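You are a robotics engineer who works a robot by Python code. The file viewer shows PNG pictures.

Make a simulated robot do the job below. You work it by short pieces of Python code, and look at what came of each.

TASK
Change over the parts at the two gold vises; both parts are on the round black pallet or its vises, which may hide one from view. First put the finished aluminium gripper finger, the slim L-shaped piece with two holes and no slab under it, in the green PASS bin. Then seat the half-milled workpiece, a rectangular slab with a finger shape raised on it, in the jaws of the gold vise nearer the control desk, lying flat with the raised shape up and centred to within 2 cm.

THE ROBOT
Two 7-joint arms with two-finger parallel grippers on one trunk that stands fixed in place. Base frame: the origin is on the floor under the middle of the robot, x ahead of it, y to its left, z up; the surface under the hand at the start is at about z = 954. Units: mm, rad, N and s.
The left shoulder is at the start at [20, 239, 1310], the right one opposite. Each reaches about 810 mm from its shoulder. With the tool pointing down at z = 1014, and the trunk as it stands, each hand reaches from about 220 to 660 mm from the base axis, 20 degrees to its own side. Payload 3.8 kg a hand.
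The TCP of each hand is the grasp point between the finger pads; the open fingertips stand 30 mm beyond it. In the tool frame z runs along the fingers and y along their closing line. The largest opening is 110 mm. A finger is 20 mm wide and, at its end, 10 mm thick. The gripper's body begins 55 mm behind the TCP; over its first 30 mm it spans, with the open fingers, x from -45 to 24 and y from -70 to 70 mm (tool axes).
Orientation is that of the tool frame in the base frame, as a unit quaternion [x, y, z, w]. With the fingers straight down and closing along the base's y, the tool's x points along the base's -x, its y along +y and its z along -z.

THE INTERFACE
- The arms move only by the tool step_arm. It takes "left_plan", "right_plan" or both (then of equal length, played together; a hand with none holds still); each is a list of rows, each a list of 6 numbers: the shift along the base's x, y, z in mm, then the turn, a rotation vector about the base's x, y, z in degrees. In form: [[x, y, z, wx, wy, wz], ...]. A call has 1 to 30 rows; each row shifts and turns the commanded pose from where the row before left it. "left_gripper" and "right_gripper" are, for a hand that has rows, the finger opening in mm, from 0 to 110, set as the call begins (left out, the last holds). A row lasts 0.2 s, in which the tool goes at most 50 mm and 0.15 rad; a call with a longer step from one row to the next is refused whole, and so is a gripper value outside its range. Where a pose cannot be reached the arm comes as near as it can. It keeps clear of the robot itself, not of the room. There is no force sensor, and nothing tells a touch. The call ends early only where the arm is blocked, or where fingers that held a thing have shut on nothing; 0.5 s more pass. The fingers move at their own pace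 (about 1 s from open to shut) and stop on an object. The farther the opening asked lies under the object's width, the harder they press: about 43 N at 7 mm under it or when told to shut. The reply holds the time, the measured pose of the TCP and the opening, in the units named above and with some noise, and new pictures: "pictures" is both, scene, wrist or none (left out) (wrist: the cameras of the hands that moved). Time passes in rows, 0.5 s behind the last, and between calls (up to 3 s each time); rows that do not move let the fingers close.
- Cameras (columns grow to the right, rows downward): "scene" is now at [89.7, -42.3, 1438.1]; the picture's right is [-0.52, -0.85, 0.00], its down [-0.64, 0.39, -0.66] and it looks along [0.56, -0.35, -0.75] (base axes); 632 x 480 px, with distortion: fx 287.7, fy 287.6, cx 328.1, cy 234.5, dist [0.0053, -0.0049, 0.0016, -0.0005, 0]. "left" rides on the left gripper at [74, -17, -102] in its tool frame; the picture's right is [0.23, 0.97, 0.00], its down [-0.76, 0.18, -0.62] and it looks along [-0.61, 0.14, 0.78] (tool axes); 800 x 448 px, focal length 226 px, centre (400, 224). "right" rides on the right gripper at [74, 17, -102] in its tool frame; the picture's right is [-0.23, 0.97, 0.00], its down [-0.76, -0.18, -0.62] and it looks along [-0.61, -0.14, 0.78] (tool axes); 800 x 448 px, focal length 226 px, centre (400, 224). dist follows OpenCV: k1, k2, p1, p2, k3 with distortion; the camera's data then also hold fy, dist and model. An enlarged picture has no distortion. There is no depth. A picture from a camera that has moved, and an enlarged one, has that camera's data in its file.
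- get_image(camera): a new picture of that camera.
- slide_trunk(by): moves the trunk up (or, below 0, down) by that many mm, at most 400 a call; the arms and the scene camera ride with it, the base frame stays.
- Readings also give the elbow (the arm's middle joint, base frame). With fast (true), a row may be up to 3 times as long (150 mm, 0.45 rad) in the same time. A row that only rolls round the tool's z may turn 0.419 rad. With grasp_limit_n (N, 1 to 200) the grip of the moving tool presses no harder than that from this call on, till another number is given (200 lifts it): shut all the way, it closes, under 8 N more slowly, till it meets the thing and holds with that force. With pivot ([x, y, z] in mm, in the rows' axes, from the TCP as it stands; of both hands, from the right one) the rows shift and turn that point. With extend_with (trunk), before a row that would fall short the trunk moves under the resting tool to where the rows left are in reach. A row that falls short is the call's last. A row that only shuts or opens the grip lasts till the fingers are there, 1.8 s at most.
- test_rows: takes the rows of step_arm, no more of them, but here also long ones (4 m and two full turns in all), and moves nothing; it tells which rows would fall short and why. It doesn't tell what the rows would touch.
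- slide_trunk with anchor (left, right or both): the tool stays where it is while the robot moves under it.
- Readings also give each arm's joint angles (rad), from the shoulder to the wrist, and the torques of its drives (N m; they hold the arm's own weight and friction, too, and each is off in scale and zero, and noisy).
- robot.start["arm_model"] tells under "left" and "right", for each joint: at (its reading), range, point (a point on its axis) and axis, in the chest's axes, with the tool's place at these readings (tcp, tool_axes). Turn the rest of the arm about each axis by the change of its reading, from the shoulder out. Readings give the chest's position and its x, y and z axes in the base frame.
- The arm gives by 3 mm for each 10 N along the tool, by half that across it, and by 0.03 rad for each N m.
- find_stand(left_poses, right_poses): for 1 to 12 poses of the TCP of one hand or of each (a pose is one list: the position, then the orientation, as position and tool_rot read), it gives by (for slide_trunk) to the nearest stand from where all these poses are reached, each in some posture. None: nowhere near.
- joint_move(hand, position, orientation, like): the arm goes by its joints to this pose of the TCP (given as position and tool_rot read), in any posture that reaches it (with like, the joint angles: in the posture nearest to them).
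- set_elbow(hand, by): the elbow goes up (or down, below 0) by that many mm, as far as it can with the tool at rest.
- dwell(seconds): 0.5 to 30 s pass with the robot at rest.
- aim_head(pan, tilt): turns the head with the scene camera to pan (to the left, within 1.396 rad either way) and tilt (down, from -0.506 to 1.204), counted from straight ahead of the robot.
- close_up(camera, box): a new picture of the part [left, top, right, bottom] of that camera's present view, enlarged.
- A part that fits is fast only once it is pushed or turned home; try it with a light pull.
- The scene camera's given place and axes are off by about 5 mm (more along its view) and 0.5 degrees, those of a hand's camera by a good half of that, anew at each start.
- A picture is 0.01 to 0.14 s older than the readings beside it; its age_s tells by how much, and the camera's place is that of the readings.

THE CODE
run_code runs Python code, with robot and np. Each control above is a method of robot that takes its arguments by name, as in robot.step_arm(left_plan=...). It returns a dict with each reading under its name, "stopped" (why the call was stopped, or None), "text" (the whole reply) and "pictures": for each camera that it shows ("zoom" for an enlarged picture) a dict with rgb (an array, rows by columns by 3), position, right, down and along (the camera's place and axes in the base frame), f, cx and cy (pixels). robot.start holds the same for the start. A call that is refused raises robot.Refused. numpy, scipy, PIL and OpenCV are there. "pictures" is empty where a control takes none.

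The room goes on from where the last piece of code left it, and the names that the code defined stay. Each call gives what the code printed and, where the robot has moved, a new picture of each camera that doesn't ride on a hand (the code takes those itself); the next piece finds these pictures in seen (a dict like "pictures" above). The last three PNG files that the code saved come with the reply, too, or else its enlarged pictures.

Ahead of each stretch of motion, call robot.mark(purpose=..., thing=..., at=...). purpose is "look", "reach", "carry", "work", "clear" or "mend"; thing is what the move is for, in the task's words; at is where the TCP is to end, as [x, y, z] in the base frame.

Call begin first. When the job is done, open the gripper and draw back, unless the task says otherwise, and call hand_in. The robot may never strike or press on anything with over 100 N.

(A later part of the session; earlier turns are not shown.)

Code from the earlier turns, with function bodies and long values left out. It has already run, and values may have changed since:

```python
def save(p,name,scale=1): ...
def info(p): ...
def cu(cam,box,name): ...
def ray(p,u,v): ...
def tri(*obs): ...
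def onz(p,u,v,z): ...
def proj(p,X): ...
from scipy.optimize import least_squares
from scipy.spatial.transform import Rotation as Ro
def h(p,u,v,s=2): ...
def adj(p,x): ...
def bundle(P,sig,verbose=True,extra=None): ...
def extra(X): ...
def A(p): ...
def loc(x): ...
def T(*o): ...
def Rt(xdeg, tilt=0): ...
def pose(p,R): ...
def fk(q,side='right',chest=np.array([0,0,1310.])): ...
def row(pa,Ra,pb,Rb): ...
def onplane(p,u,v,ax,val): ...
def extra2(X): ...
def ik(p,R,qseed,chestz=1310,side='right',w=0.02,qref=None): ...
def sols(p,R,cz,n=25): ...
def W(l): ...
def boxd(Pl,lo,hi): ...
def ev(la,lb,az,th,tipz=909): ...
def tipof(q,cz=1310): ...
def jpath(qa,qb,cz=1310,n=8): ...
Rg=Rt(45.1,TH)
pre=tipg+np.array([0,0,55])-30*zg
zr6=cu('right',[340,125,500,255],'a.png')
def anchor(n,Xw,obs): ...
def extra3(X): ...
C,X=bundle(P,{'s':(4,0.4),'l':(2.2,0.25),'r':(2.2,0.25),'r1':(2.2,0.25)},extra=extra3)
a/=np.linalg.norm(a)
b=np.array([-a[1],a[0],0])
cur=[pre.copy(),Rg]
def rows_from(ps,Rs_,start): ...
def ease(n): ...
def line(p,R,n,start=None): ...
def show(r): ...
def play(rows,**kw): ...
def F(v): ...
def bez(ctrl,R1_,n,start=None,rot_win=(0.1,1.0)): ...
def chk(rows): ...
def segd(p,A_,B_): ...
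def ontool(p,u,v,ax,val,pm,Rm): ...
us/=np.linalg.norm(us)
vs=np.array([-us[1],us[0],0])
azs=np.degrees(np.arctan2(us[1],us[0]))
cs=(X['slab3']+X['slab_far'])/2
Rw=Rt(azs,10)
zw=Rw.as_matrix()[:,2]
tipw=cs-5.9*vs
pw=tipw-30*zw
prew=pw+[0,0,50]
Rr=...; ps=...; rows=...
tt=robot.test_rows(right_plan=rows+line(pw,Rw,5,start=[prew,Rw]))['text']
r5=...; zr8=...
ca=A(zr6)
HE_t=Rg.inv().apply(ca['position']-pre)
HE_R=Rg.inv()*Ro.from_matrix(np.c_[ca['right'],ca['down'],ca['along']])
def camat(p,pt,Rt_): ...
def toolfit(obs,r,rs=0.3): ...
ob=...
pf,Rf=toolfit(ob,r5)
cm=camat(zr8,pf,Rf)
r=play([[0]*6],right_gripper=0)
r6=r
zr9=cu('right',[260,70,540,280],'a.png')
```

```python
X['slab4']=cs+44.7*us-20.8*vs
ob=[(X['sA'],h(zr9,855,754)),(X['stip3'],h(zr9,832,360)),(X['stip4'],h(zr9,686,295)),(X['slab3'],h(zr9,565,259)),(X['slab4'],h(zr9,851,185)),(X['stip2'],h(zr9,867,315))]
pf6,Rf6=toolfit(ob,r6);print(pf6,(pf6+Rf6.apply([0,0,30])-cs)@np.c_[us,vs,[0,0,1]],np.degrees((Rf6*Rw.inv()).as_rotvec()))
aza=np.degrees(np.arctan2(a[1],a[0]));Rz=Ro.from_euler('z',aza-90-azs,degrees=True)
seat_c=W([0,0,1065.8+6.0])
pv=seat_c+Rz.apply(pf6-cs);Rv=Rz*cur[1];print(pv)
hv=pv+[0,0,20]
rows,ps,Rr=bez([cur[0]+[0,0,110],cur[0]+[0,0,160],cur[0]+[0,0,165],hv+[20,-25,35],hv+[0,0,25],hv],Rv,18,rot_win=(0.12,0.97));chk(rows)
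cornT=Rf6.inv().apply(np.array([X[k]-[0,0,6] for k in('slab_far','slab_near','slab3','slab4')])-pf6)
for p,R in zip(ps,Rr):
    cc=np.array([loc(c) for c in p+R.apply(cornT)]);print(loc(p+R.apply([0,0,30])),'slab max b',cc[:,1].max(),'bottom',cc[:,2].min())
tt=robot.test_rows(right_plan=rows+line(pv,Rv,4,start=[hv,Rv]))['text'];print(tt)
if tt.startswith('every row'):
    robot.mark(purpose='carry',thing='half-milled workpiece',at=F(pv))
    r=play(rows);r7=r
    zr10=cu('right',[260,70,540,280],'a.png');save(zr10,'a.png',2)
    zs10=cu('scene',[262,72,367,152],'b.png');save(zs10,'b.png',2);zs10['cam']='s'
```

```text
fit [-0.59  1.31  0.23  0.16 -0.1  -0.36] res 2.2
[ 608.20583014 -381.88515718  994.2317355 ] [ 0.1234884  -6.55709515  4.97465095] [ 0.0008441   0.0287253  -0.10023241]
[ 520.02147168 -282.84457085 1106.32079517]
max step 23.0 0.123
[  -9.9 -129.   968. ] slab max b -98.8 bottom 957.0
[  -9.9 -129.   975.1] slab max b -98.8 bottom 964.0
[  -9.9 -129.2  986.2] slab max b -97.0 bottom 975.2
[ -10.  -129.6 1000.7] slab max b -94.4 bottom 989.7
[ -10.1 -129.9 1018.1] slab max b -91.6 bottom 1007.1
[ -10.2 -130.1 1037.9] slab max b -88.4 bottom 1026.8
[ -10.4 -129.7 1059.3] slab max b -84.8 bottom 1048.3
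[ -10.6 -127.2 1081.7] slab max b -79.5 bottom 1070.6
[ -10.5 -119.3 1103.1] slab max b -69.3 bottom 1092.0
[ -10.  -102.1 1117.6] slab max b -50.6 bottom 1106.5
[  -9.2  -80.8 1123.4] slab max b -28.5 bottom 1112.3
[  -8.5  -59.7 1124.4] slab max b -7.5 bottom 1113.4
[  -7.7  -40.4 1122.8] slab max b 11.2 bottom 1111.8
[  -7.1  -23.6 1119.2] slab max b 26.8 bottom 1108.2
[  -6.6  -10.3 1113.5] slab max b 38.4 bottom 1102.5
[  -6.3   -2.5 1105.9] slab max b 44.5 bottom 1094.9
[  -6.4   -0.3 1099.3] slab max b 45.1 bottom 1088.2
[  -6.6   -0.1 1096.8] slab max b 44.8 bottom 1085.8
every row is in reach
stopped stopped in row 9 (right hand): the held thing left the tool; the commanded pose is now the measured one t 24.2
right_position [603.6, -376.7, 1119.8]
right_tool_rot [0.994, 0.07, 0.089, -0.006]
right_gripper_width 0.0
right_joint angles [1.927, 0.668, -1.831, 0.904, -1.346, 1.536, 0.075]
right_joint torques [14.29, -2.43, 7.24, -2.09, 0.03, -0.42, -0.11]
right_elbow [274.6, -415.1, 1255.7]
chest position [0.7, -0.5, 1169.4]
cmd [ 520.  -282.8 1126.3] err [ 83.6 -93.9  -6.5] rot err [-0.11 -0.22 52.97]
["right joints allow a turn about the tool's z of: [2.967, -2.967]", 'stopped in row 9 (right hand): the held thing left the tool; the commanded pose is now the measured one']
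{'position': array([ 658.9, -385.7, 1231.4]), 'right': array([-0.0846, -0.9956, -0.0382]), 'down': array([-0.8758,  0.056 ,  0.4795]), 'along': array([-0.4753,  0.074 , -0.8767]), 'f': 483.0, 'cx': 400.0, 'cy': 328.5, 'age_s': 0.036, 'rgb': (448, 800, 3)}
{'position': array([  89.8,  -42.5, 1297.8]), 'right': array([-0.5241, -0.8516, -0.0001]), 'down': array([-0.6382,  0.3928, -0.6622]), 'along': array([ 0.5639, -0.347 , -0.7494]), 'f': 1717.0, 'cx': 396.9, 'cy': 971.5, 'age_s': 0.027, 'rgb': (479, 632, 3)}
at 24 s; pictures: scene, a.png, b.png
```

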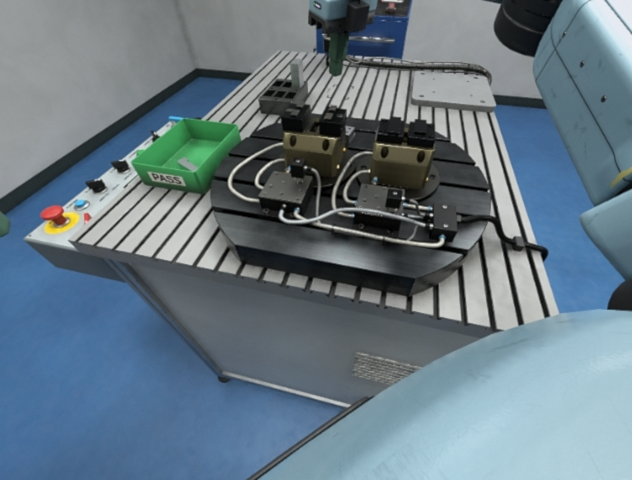

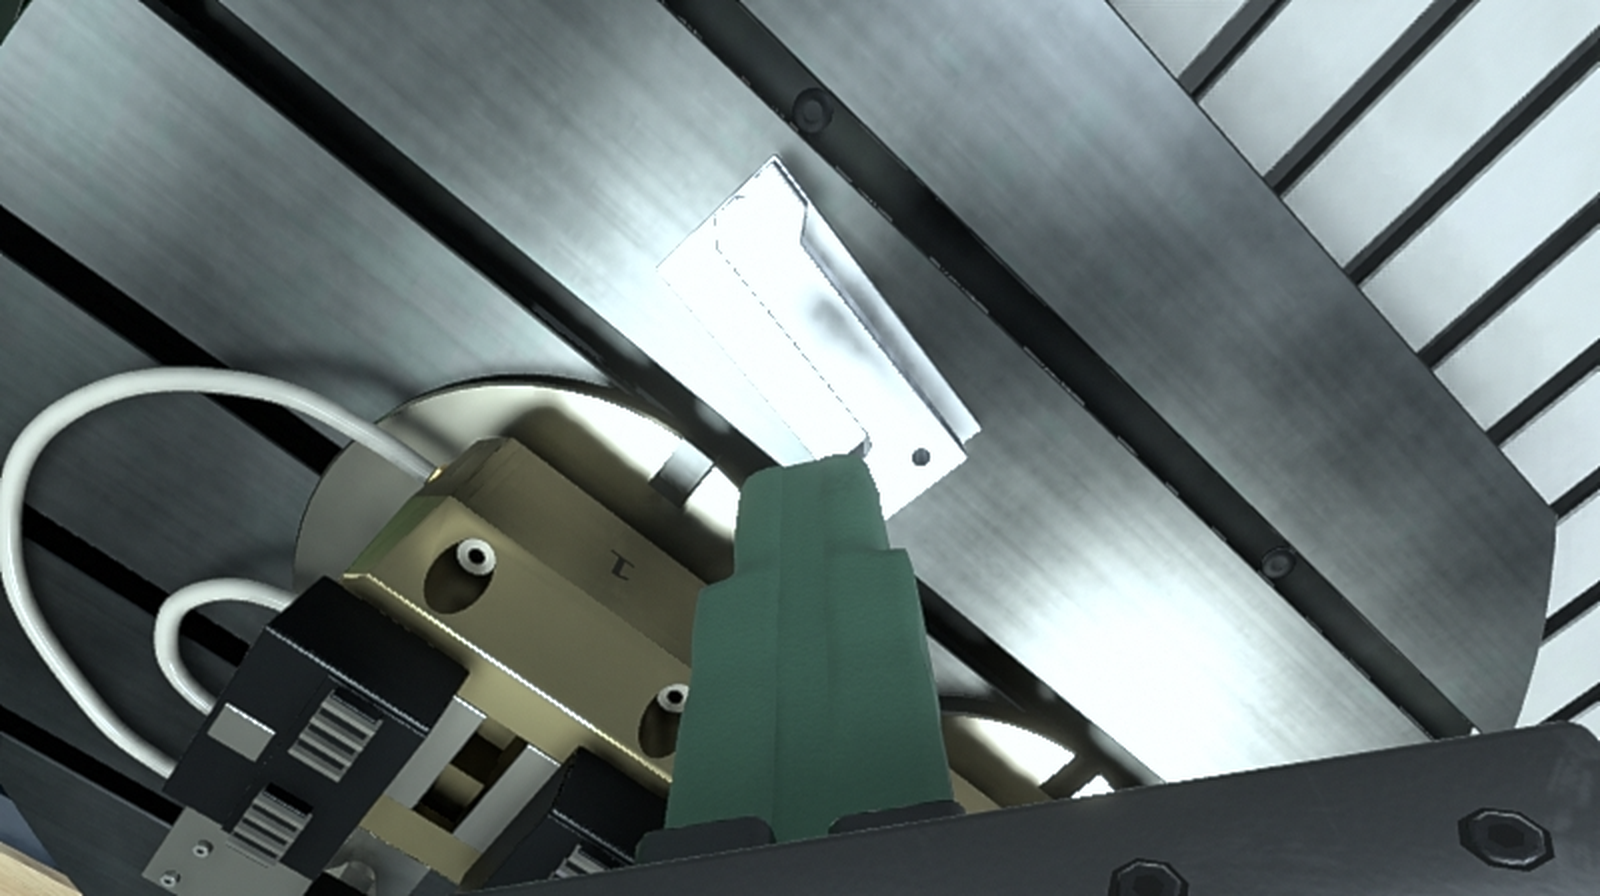

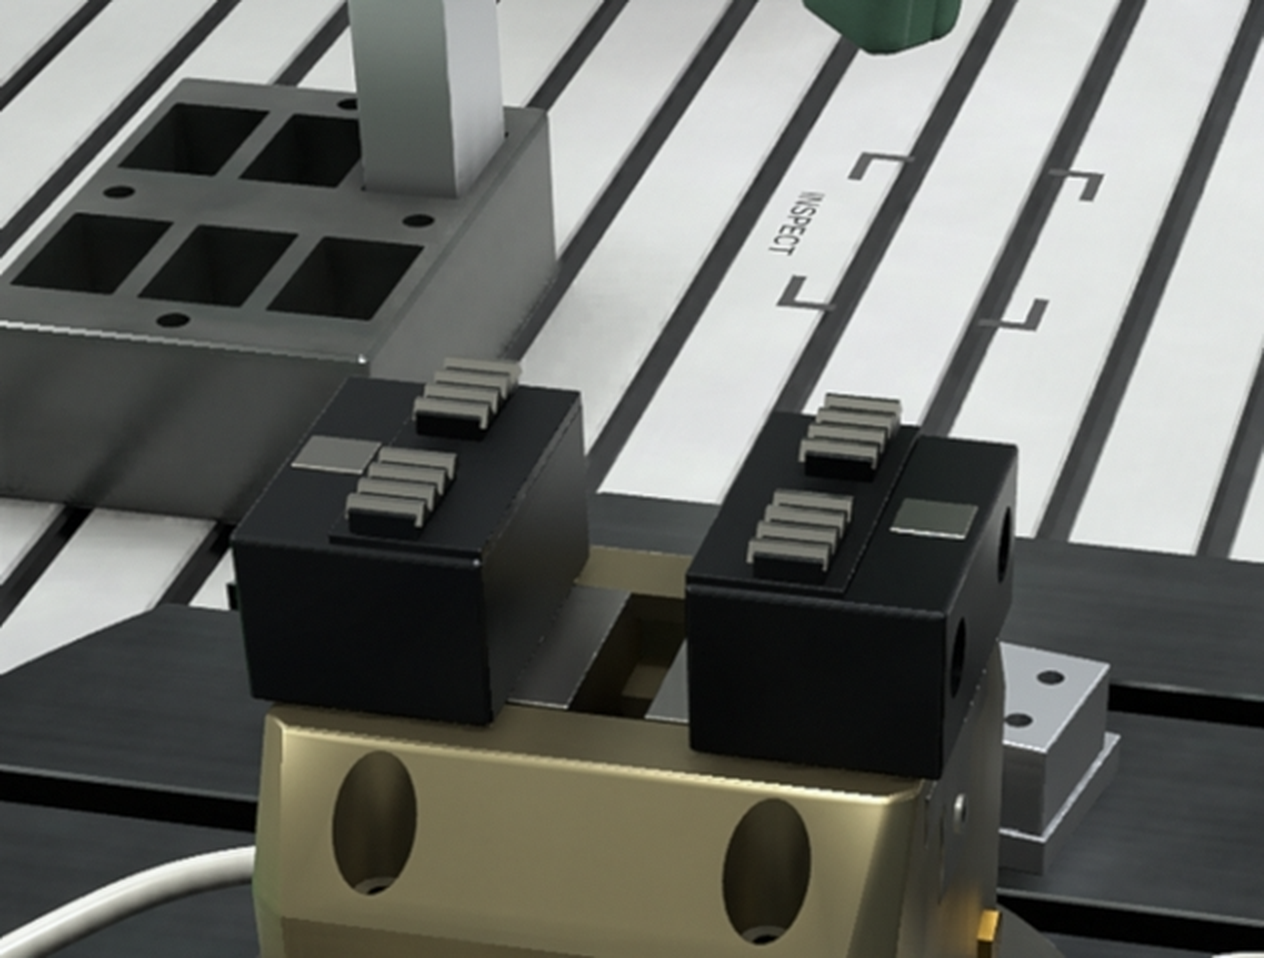

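```python
cur=[np.array(r7['right_position']),Ro.from_quat(r7['right_tool_rot'])]
bolt1=tri(h(camat(zr8,pf,Rf),921,118),h(camat(zr10,cur[0],cur[1]),812,111));print(bolt1)
ob=[(W([30,-40.5,1018]),h(zr10,477,556)),(W([-30,-40.5,1018]),h(zr10,675,696)),(X['padL'],h(zr10,240,733)),(X['jL_out_far'],h(zr10,265,629)),(X['jL_in_far'],h(zr10,429,731))]
pf7,Rf7=toolfit(ob,r7);cm=camat(zr10,pf7,Rf7)
for n,uv in {'sA':(921,457),'sc_far':(968,460),'stip3':(802,243),'stip4':(716,248),'slab3':(656,267),'slab4':(776,156),'slab_far':(981,432)}.items():
    x=onz(*h(cm,*uv),X[n][2]);print(n,((x-X[n])@np.c_[us,vs]).round(1))
for n,uv in {'sA':(1050,677),'sB':(1018,720),'sc_far':(1110,664),'sc_near':(1044,753),'padR':(934,518),'padL':(336,454)}.items():
    x=onz(*h(A(zs10),*uv),X[n][2]);print(n,((x-X[n])@np.c_[us,vs]).round(1))
print(r7['text'])
zz=cu('right',[340,95,473,200],'a.png');save(zz,'a.png',2)
```

```text
(array([ 666.4, -375.5,  936.8]), [0.2, 0.2])
fit [-0.52  0.46 -1.14 -0.08  0.04 -0.09] res 4.2
sA [-0.8  2.6]
sc_far [-2.   3.5]
stip3 [-2.5 -3.8]
stip4 [ 0.2 -5.1]
slab3 [ 1.5 -6.3]
slab4 [-3.4 -5.7]
slab_far [-3.2  4.5]
sA [-0.4  2.4]
sB [1.2 2.5]
sc_far [-1.7  3.5]
sc_near [2.  3.8]
padR [-0.2  0.4]
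padL [-0.1  0.5]
t: 24.2
left_position: [395.2, 174.7, 1141.8]
left_tool_rot: [0.0, 1.0, -0.001, 0.0]
left_gripper_width: 110.1
left_joint angles: [1.916, 0.737, -1.494, 1.881, -1.225, 1.78, -1.948]
left_joint torques: [13.49, -0.11, 6.4, -2.46, 0.03, 0.12, -0.06]
left_elbow: [264.1, 431.2, 1260.6]
right_position: [603.6, -376.7, 1119.8]
right_tool_rot: [0.994, 0.07, 0.089, -0.006]
right_gripper_width: 0.0
right_joint angles: [1.927, 0.668, -1.831, 0.904, -1.346, 1.536, 0.075]
right_joint torques: [14.29, -2.43, 7.24, -2.09, 0.03, -0.42, -0.11]
right_elbow: [274.6, -415.1, 1255.7]
right joints allow a turn about the tool's z of: [2.967, -2.967]
trunk travel left (down, up): [-266.0, 304.0]
chest position: [0.7, -0.5, 1169.4]
chest axes: [[1.0, 0.0, -0.0001], [0.0, 1.0, 0.0001], [0.0001, -0.0001, 1.0]]
head pan, tilt: [-0.552, 0.846]
stopped in row 9 (right hand): the held thing left the tool; the commanded pose is now the measured one
{'position': array([ 658.9, -385.7, 1231.4]), 'right': array([-0.0846, -0.9956, -0.0382]), 'down': array([-0.8758,  0.056 ,  0.4795]), 'along': array([-0.4753,  0.074 , -0.8767]), 'f': 965.9, 'cx': 372.3, 'cy': 550.4, 'age_s': 0.036, 'rgb': (448, 800, 3)}
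at 24 s; pictures: a.png
```

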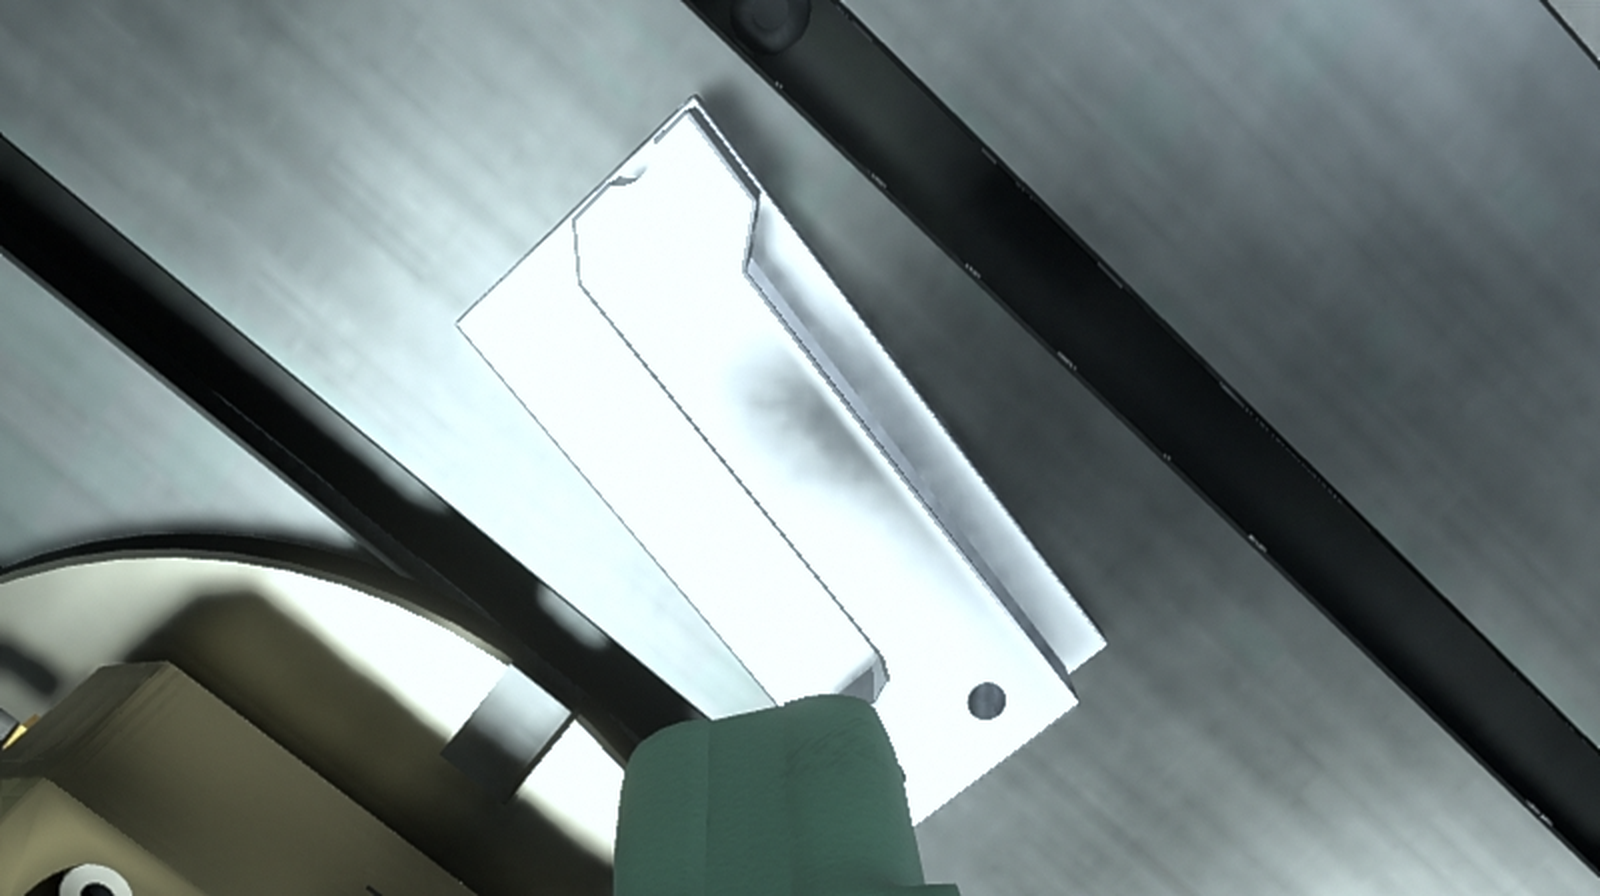

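```python
keys={'sA':(987,700),'sc_far':(1079,704),'stip3':(745,271),'stip4':(580,286),'slab3':(456,324),'slab4':(696,96),'slab_far':(1107,645)}
cm=camat(zz,pf7,Rf7)
Pn=np.array([onz(*h(cm,*uv),X[n][2]) for n,uv in keys.items()]);Po=np.array([X[n] for n in keys])
s=least_squares(lambda x:(Ro.from_euler('z',x[2],degrees=True).apply(Po-cs)+cs+[x[0],x[1],0]-Pn).ravel(),[0,0,0]);print(s.x,np.abs(s.fun).max())
Rn=Ro.from_euler('z',s.x[2],degrees=True);cs2=cs+[s.x[0],s.x[1],0];us2=Rn.apply(us);vs2=Rn.apply(vs);azs2=azs+s.x[2]
X2={k:Rn.apply(X[k]-cs)+cs2 for k in X if k[0]=='s'}
Rw=Rt(azs2,4);zw=Rw.as_matrix()[:,2];tipw=cs2-5.9*vs2-2.0*us2;tipw[2]=961.7;pw=tipw-30*zw
tg=pw+[0.5,-0.9,0.3]
rows,ps,Rr=bez([tg+[0,0,80],tg+[0,0,40],tg],Rw,10,rot_win=(0,0.65));chk(rows)
tt=robot.test_rows(right_plan=rows)['text'];print(tt,pw)
if tt.startswith('every row'):
    robot.mark(purpose='mend',thing='half-milled workpiece',at=F(pw))
    r=play(rows,right_gripper=36)
    assert r['stopped'] is None and np.linalg.norm(np.array(r['right_position'])-pw)<4
    r=play([[0]*6],right_gripper=0);r8=r
    zr11=cu('right',[260,70,540,280],'a.png');save(zr11,'a.png',2)
```

```text
[ 0.33194634 -1.26750728 -5.99241927] 0.23882527017372013
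max step 19.0 0.093
every row is in reach [ 608.09371304 -382.05585443  991.62692151]
stopped None t 26.5
right_position [607.7, -382.3, 992.2]
right_tool_rot [0.953, 0.302, 0.033, -0.007]
right_gripper_width 36.0
right_joint angles [1.684, 0.621, -1.817, 0.78, -1.353, 1.447, -0.473]
right_joint torques [13.41, -2.09, 6.57, -1.67, 0.24, -0.39, -0.08]
right_elbow [297.0, -405.6, 1193.1]
chest position [0.3, -0.3, 1169.5]
cmd [ 608.6 -383.   991.9] err [-0.9  0.7  0.3] rot err [-0.4  -0.09 -0.08]
["right joints allow a turn about the tool's z of: [3.491, -2.443]"]
stopped None t 27.3
right_position [607.9, -382.2, 992.2]
right_tool_rot [0.953, 0.303, 0.03, -0.011]
right_gripper_width 16.2
right_joint angles [1.681, 0.613, -1.813, 0.763, -1.347, 1.456, -0.483]
right_joint torques [14.01, -1.1, 6.01, -1.77, 0.06, -0.19, -0.04]
right_elbow [298.4, -401.3, 1195.8]
chest position [0.4, -0.2, 1169.4]
cmd [ 608.6 -383.   991.9] err [-0.7  0.8  0.3] rot err [-0.07  0.37  0.05]
["right joints allow a turn about the tool's z of: [3.491, -2.443]"]
{'position': array([ 673.2, -357.8, 1096.8]), 'right': array([ 0.3763, -0.9264, -0.0156]), 'down': array([-0.7557, -0.3166,  0.5733]), 'along': array([-0.536 , -0.2039, -0.8192]), 'f': 483.0, 'cx': 400.0, 'cy': 328.5, 'age_s': 0.025, 'rgb': (448, 800, 3)}
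at 27 s; pictures: scene, a.png
```

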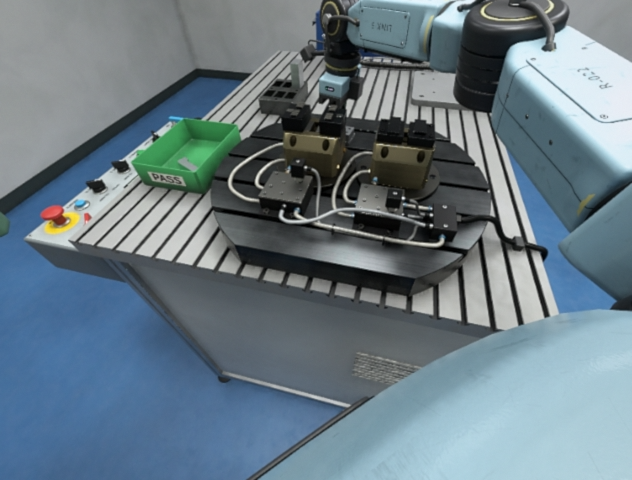

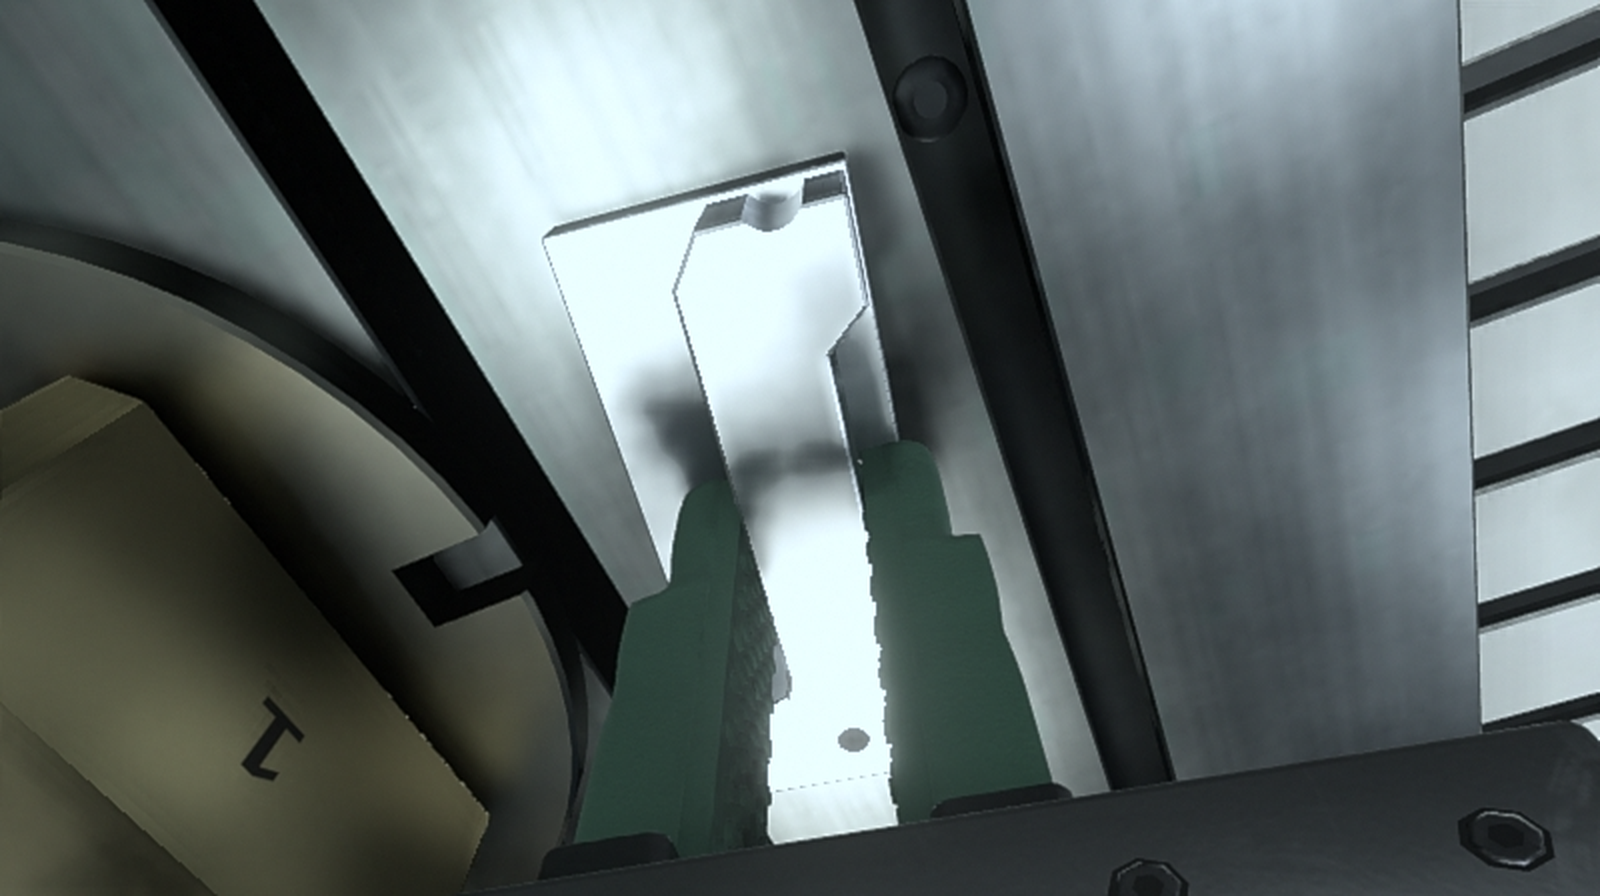

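```python
robot.mark(purpose='mend',thing='half-milled workpiece',at=F(cur[0]+[0,0,15]))
r=play(line(cur[0]+[0,0,15],cur[1],4),right_gripper=0);r9=r
zr12=cu('right',[260,70,540,280],'a.png');save(zr12,'a.png',2)
zz=cu('scene',[290,72,395,152],'b.png')
```

```text
stopped None t 28.4
right_position [608.5, -382.8, 1006.4]
right_tool_rot [0.953, 0.303, 0.03, -0.011]
right_gripper_width 16.2
right_joint angles [1.703, 0.609, -1.81, 0.756, -1.346, 1.482, -0.485]
right_joint torques [16.02, -1.56, 7.26, -2.29, 0.03, -0.14, -0.08]
right_elbow [301.3, -397.1, 1199.3]
chest position [0.7, -0.4, 1169.4]
cmd [ 608.6 -383.  1006.9] err [-0.1  0.2 -0.5] rot err [-0.07  0.37  0.05]
["right joints allow a turn about the tool's z of: [3.491, -2.443]"]
{'position': array([ 672.1, -357.6, 1110.8]), 'right': array([ 0.378 , -0.9256, -0.016 ]), 'down': array([-0.7553, -0.3183,  0.5729]), 'along': array([-0.5354, -0.2045, -0.8195]), 'f': 483.0, 'cx': 400.0, 'cy': 328.5, 'age_s': 0.021, 'rgb': (448, 800, 3)}
{'position': array([  89.8,  -42.4, 1297.9]), 'right': array([-0.5241, -0.8516,  0.    ]), 'down': array([-0.6381,  0.3927, -0.6623]), 'along': array([ 0.564 , -0.3471, -0.7493]), 'f': 1715.3, 'cx': 229.8, 'cy': 971.0, 'age_s': 0.046, 'rgb': (479, 632, 3)}
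at 28 s; pictures: scene, a.png, b.png
```

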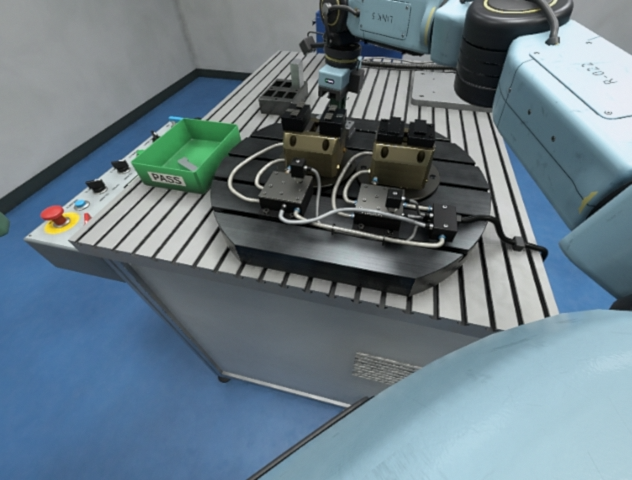

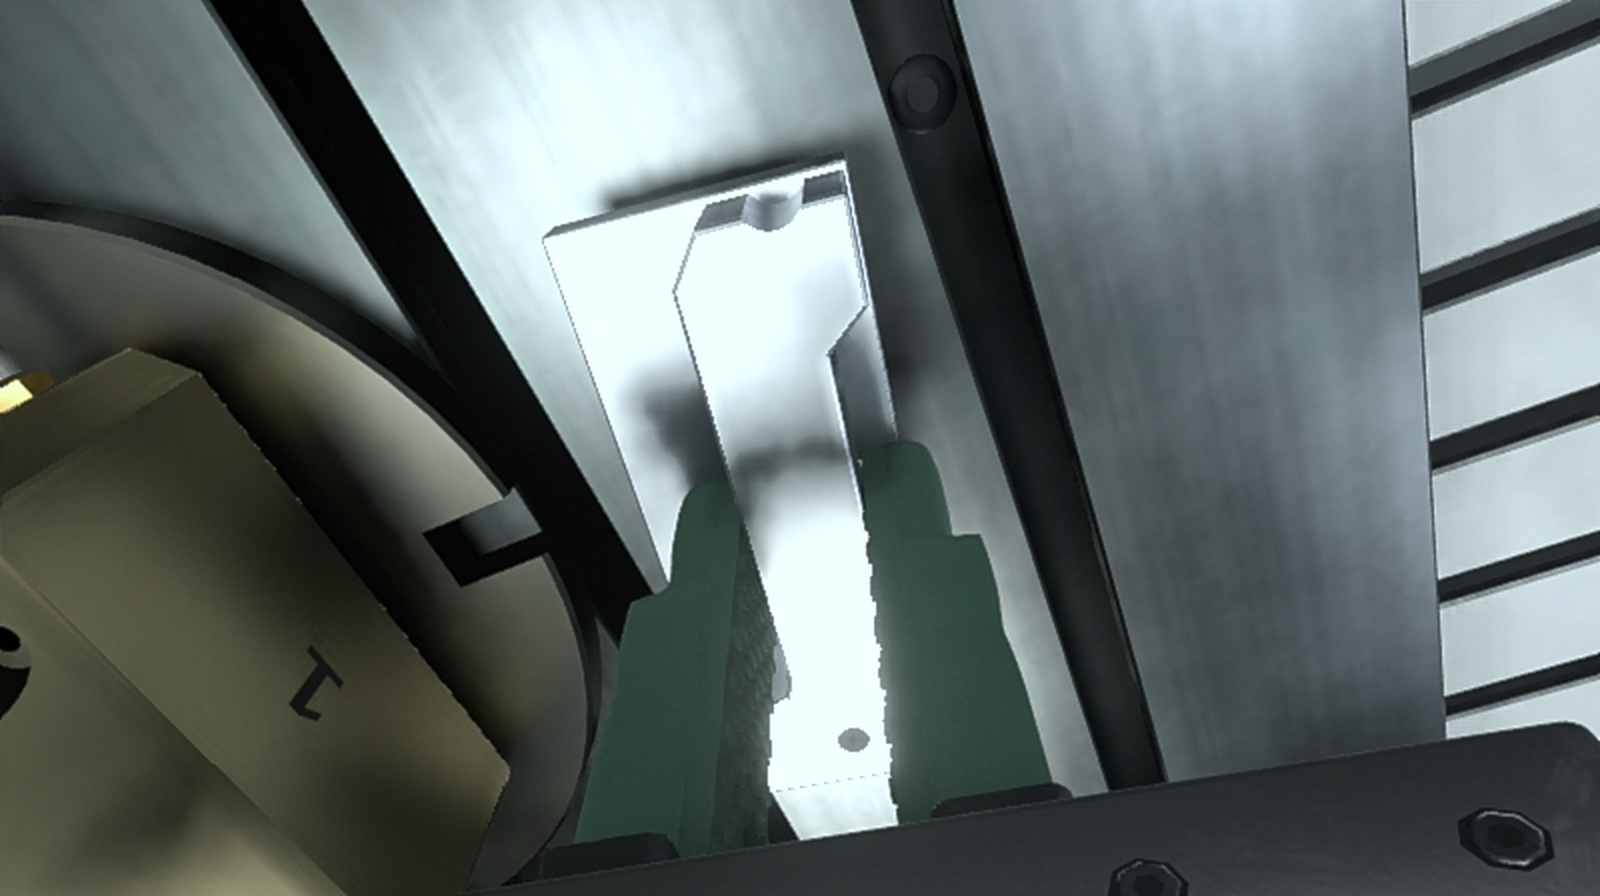

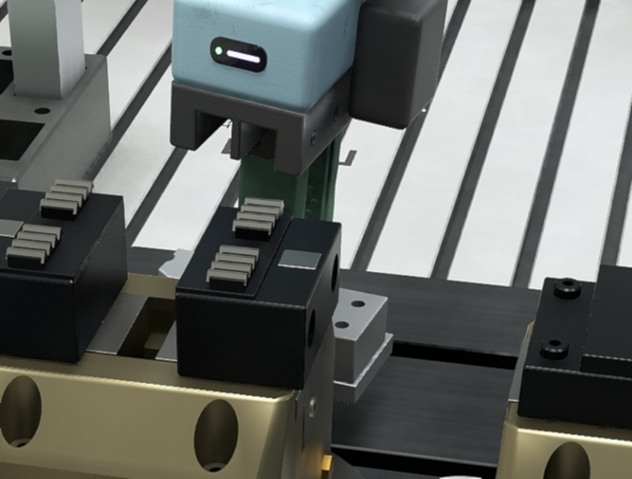

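```python
ob=[(X2['sA'],h(zr11,853,739)),(X2['stip3'],h(zr11,828,355)),(X2['stip4'],h(zr11,674,291)),(X2['slab3'],h(zr11,543,240)),(X2['slab4'],h(zr11,846,160)),(X2['stip2'],h(zr11,864,305))]
pf8,Rf8=toolfit(ob,r8);print(pf8,(pf8+Rf8.apply([0,0,30])-cs2)@np.c_[us2,vs2,[0,0,1]],np.degrees((Rf8*Rw.inv()).as_rotvec()))
Rz=Ro.from_euler('z',aza-90-azs2,degrees=True)
pv=seat_c+Rz.apply(pf8-cs2);Rv=Rz*cur[1];Rv_true=Rz*Rf8;print(pv)
hv=pv+[0,0,17]
rows,ps,Rr=bez([cur[0]+[0,0,100],cur[0]+[0,0,142],cur[0]+[0,0,146],hv+[20,-25,28],hv+[0,0,20],hv],Rv,22,rot_win=(0.15,0.97));chk(rows)
cornT=Rf8.inv().apply(np.array([X2[k]-[0,0,6] for k in('slab_far','slab_near','slab3','slab4')])-pf8)
ok=True
for p,R in zip(ps,Rr):
    cc=np.array([loc(c) for c in p+R.apply(cornT)]);ok&=bool(cc[:,1].max()<-65 or cc[:,2].min()>1081)
tt=robot.test_rows(right_plan=rows+line(pv,Rv,4,start=[hv,Rv]))['text'];print(tt,ok)
if ok and tt.startswith('every row'):
    robot.mark(purpose='carry',thing='half-milled workpiece',at=F(pv))
    r=play(rows,right_gripper=0);r10=r
    zr13=cu('right',[260,70,540,280],'a.png');save(zr13,'a.png',2)
    zs11=cu('scene',[262,72,367,152],'b.png');save(zs11,'b.png',2);zs11['cam']='s'
```

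```text
fit [-0.52 -1.16  0.45  0.22 -0.41 -0.37] res 2.0
[ 607.3792709  -383.35964682  992.65347658] [-3.27448904 -6.50802857  3.01999331] [ 0.15623935 -0.03289805 -0.32319477]
[ 519.77499599 -282.59137072 1104.74253625]
max step 17.5 0.097
every row is in reach True
stopped None t 33.1
right_position [519.9, -282.7, 1121.0]
right_tool_rot [0.924, -0.382, 0.031, 0.016]
right_gripper_width 16.2
right_joint angles [2.046, 0.714, -1.887, 1.407, -1.293, 1.628, 1.428]
right_joint torques [13.32, -2.36, 9.78, -2.94, -0.14, -0.1, -0.04]
right_elbow [257.1, -429.7, 1283.7]
chest position [0.7, -0.3, 1169.8]
cmd [ 519.8 -282.6 1121.7] err [ 0.1 -0.1 -0.7] rot err [-0.23  0.25 -0.02]
["right joints allow a turn about the tool's z of: [1.571, -4.363]"]
{'position': array([ 554.1, -340.3, 1227.5]), 'right': array([-0.8485, -0.529 , -0.0114]), 'down': array([-0.4409,  0.6949,  0.5681]), 'along': array([-0.2926,  0.4871, -0.8229]), 'f': 483.0, 'cx': 400.0, 'cy': 328.5, 'age_s': 0.038, 'rgb': (448, 800, 3)}
{'position': array([  89.8,  -42.4, 1298.2]), 'right': array([-0.5241, -0.8516,  0.    ]), 'down': array([-0.6381,  0.3927, -0.6622]), 'along': array([ 0.564 , -0.3471, -0.7493]), 'f': 1717.0, 'cx': 396.9, 'cy': 971.5, 'age_s': 0.029, 'rgb': (479, 632, 3)}
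at 33 s; pictures: scene, a.png, b.png
```

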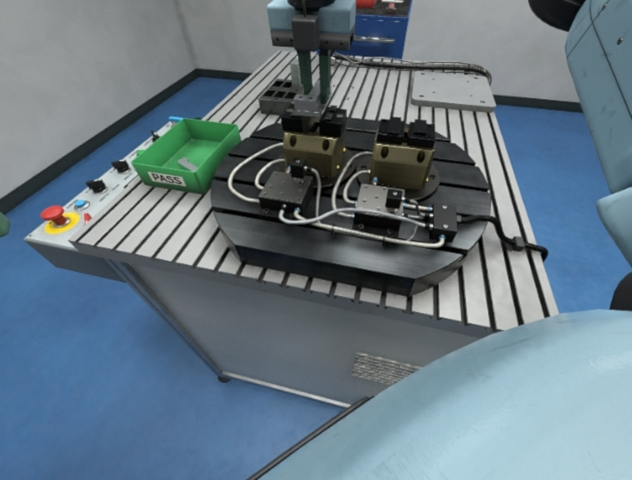

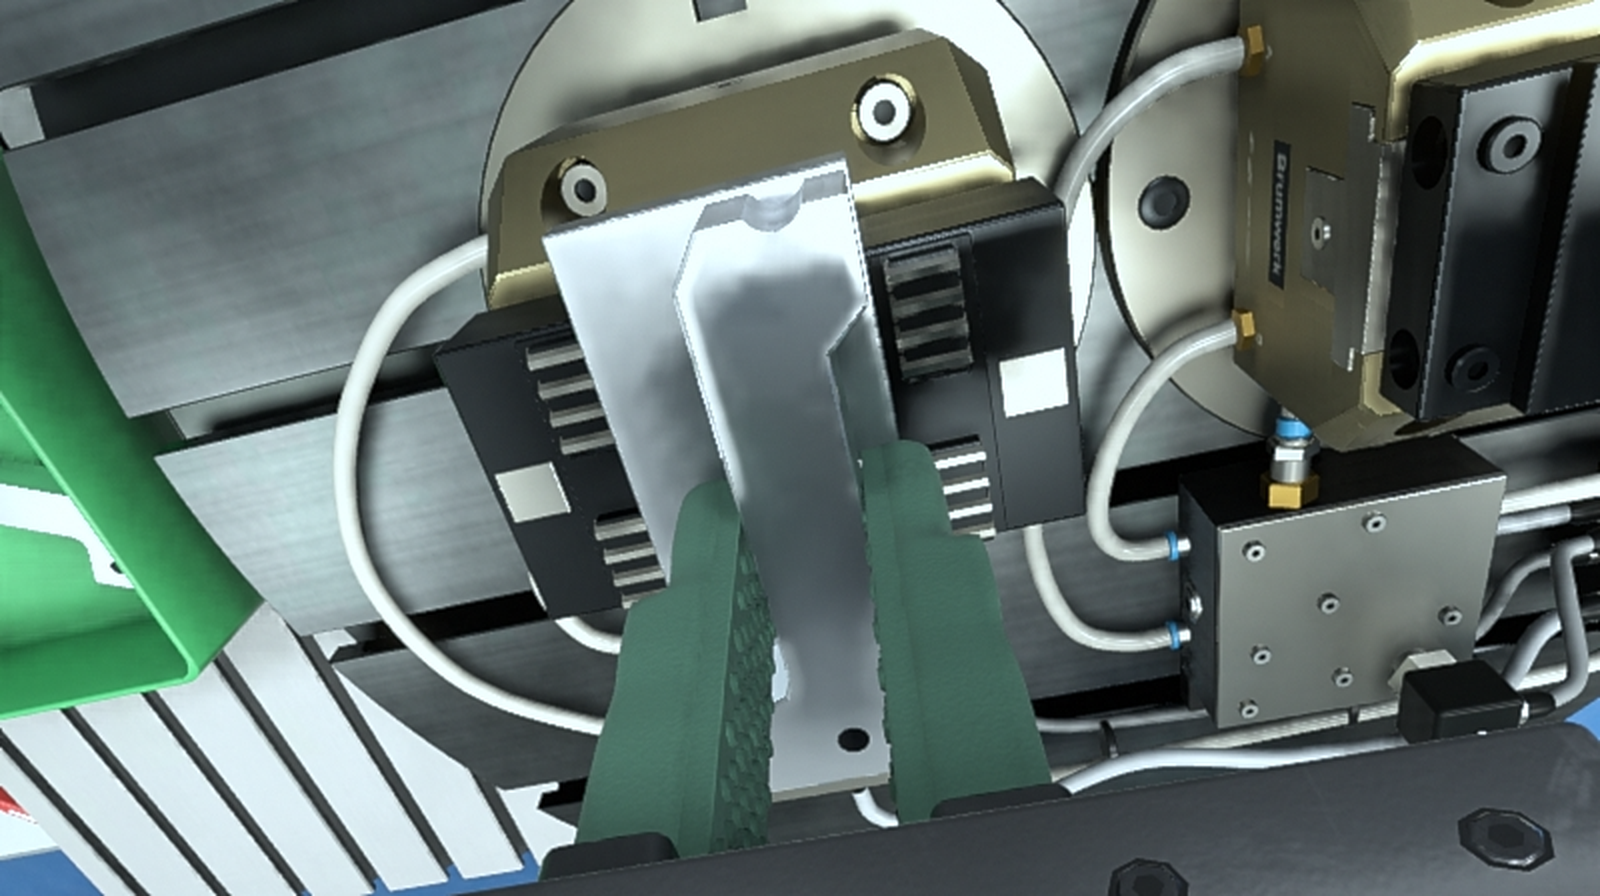

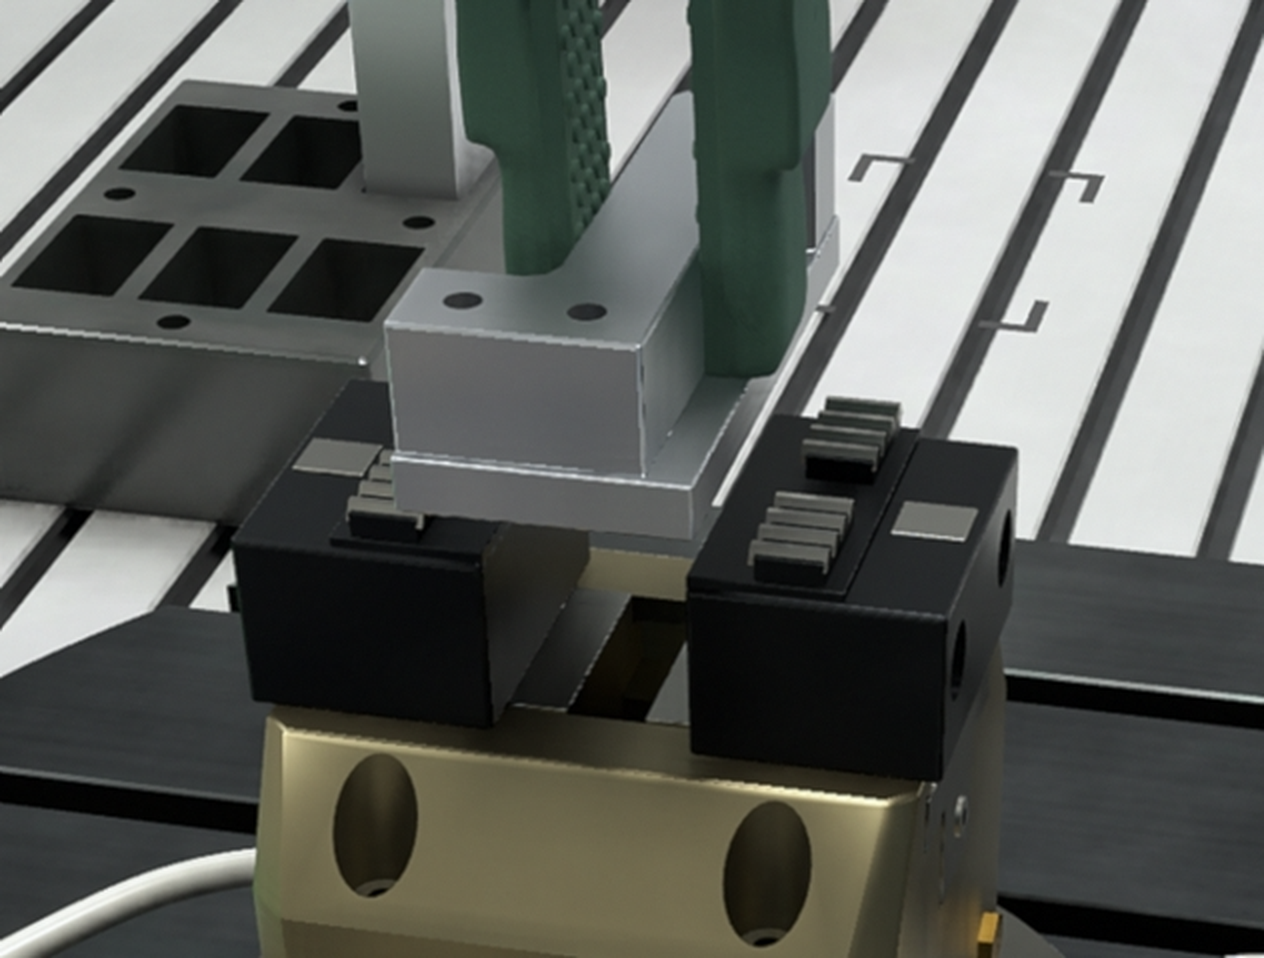

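```python
ob=[(W([30,-40.5,1018]),h(zr13,584,190)),(W([-30,-40.5,1018]),h(zr13,884,113)),(X['padL'],h(zr13,533,493)),(X['padR'],h(zr13,1035,384)),(X['jL_out_far'],h(zr13,435,355)),(X['jR_out_far'],h(zr13,1065,204)),(X['jR_out_near'],h(zr13,1085,515))]
pf10,Rf10=toolfit(ob,r10);cm=camat(zr13,pf10,Rf10)
cc=np.array([loc(c) for c in pf10+Rf10.apply(cornT)]);print(cc,cc.mean(0),np.degrees((Rf10*Rv_true.inv()).as_rotvec()))
As=A(zs11)
print('padR',loc(tri(h(As,934,520),h(cm,1035,384))[0]),'padL',loc(tri(h(As,337,456),h(cm,533,493))[0]))
x=tri(h(As,586,312),h(cm,853,739));print('holeA',loc(x[0]),x[1],'want -5.0, 35.5')
zt=x[0][2]-17.9
print([loc(onz(*h(As,*uv),zt)) for uv in[(392,457),(692,487),(838,217)]],[loc(onz(*h(As,*uv),zt-6)) for uv in[(396,508),(692,540)]])
```

```text
fit [-0.63  1.07 -0.48 -0.25 -0.01  0.03] res 1.6
[[ -21.1   45.7 1081.7]
 [  20.5   45.7 1081.2]
 [  21.   -43.6 1081.3]
 [ -20.6  -43.8 1081.8]] [  -0.05    1.   1081.5 ] [-0.46614754  0.39884324  0.33096216]
padR [ -45.5    0.  1065. ] padL [  45.5    0.1 1065. ]
holeA [  -5.2   36.4 1105.7] [0.1, 0.1] want -5.0, 35.5
[array([  20.2,   45.3, 1087.8]), array([ -21.4,   44.8, 1087.8]), array([ -20.9,  -44.9, 1087.8])] [array([  19.5,   47.4, 1081.8]), array([ -21.8,   47.4, 1081.8])]
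at 33 s; pictures: none, as the robot has not moved
```

```python
tg=cur[0]+0.2*a-0.8*b+[0,0,-16.8];Rtg=Ro.from_rotvec(np.radians([0.3,-0.3,-0.2]))*cur[1]
robot.mark(purpose='carry',thing='half-milled workpiece',at=F(tg))
r=play(line(tg,Rtg,5),right_gripper=0);r11=r
zr14=cu('right',[260,70,540,280],'a.png');save(zr14,'a.png',2)
zs12=cu('scene',[262,72,367,152],'b.png');save(zs12,'b.png',2);zs12['cam']='s'
```

```text
stopped None t 34.3
right_position [520.0, -282.5, 1105.6]
right_tool_rot [0.924, -0.381, 0.031, 0.012]
right_gripper_width 16.2
right_joint angles [2.021, 0.728, -1.89, 1.428, -1.307, 1.595, 1.433]
right_joint torques [11.59, -2.8, 8.55, -2.45, 0.07, -0.03, -0.09]
right_elbow [256.5, -434.4, 1275.5]
chest position [0.5, -0.3, 1169.8]
cmd [ 520.5 -283.  1104.9] err [-0.5  0.5  0.7] rot err [-0.11  0.38  0.3 ]
["right joints allow a turn about the tool's z of: [1.571, -4.363]"]
{'position': array([ 553.1, -342.2, 1211.1]), 'right': array([-0.8484, -0.5291, -0.0195]), 'down': array([-0.443 ,  0.6893,  0.5733]), 'along': array([-0.2899,  0.495 , -0.8191]), 'f': 483.0, 'cx': 400.0, 'cy': 328.5, 'age_s': 0.034, 'rgb': (448, 800, 3)}
{'position': array([  89.5,  -42.3, 1298.3]), 'right': array([-0.5241, -0.8516,  0.    ]), 'down': array([-0.638 ,  0.3927, -0.6624]), 'along': array([ 0.5642, -0.3472, -0.7491]), 'f': 1717.0, 'cx': 396.9, 'cy': 971.5, 'age_s': 0.025, 'rgb': (479, 632, 3)}
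at 34 s; pictures: scene, a.png, b.png
```

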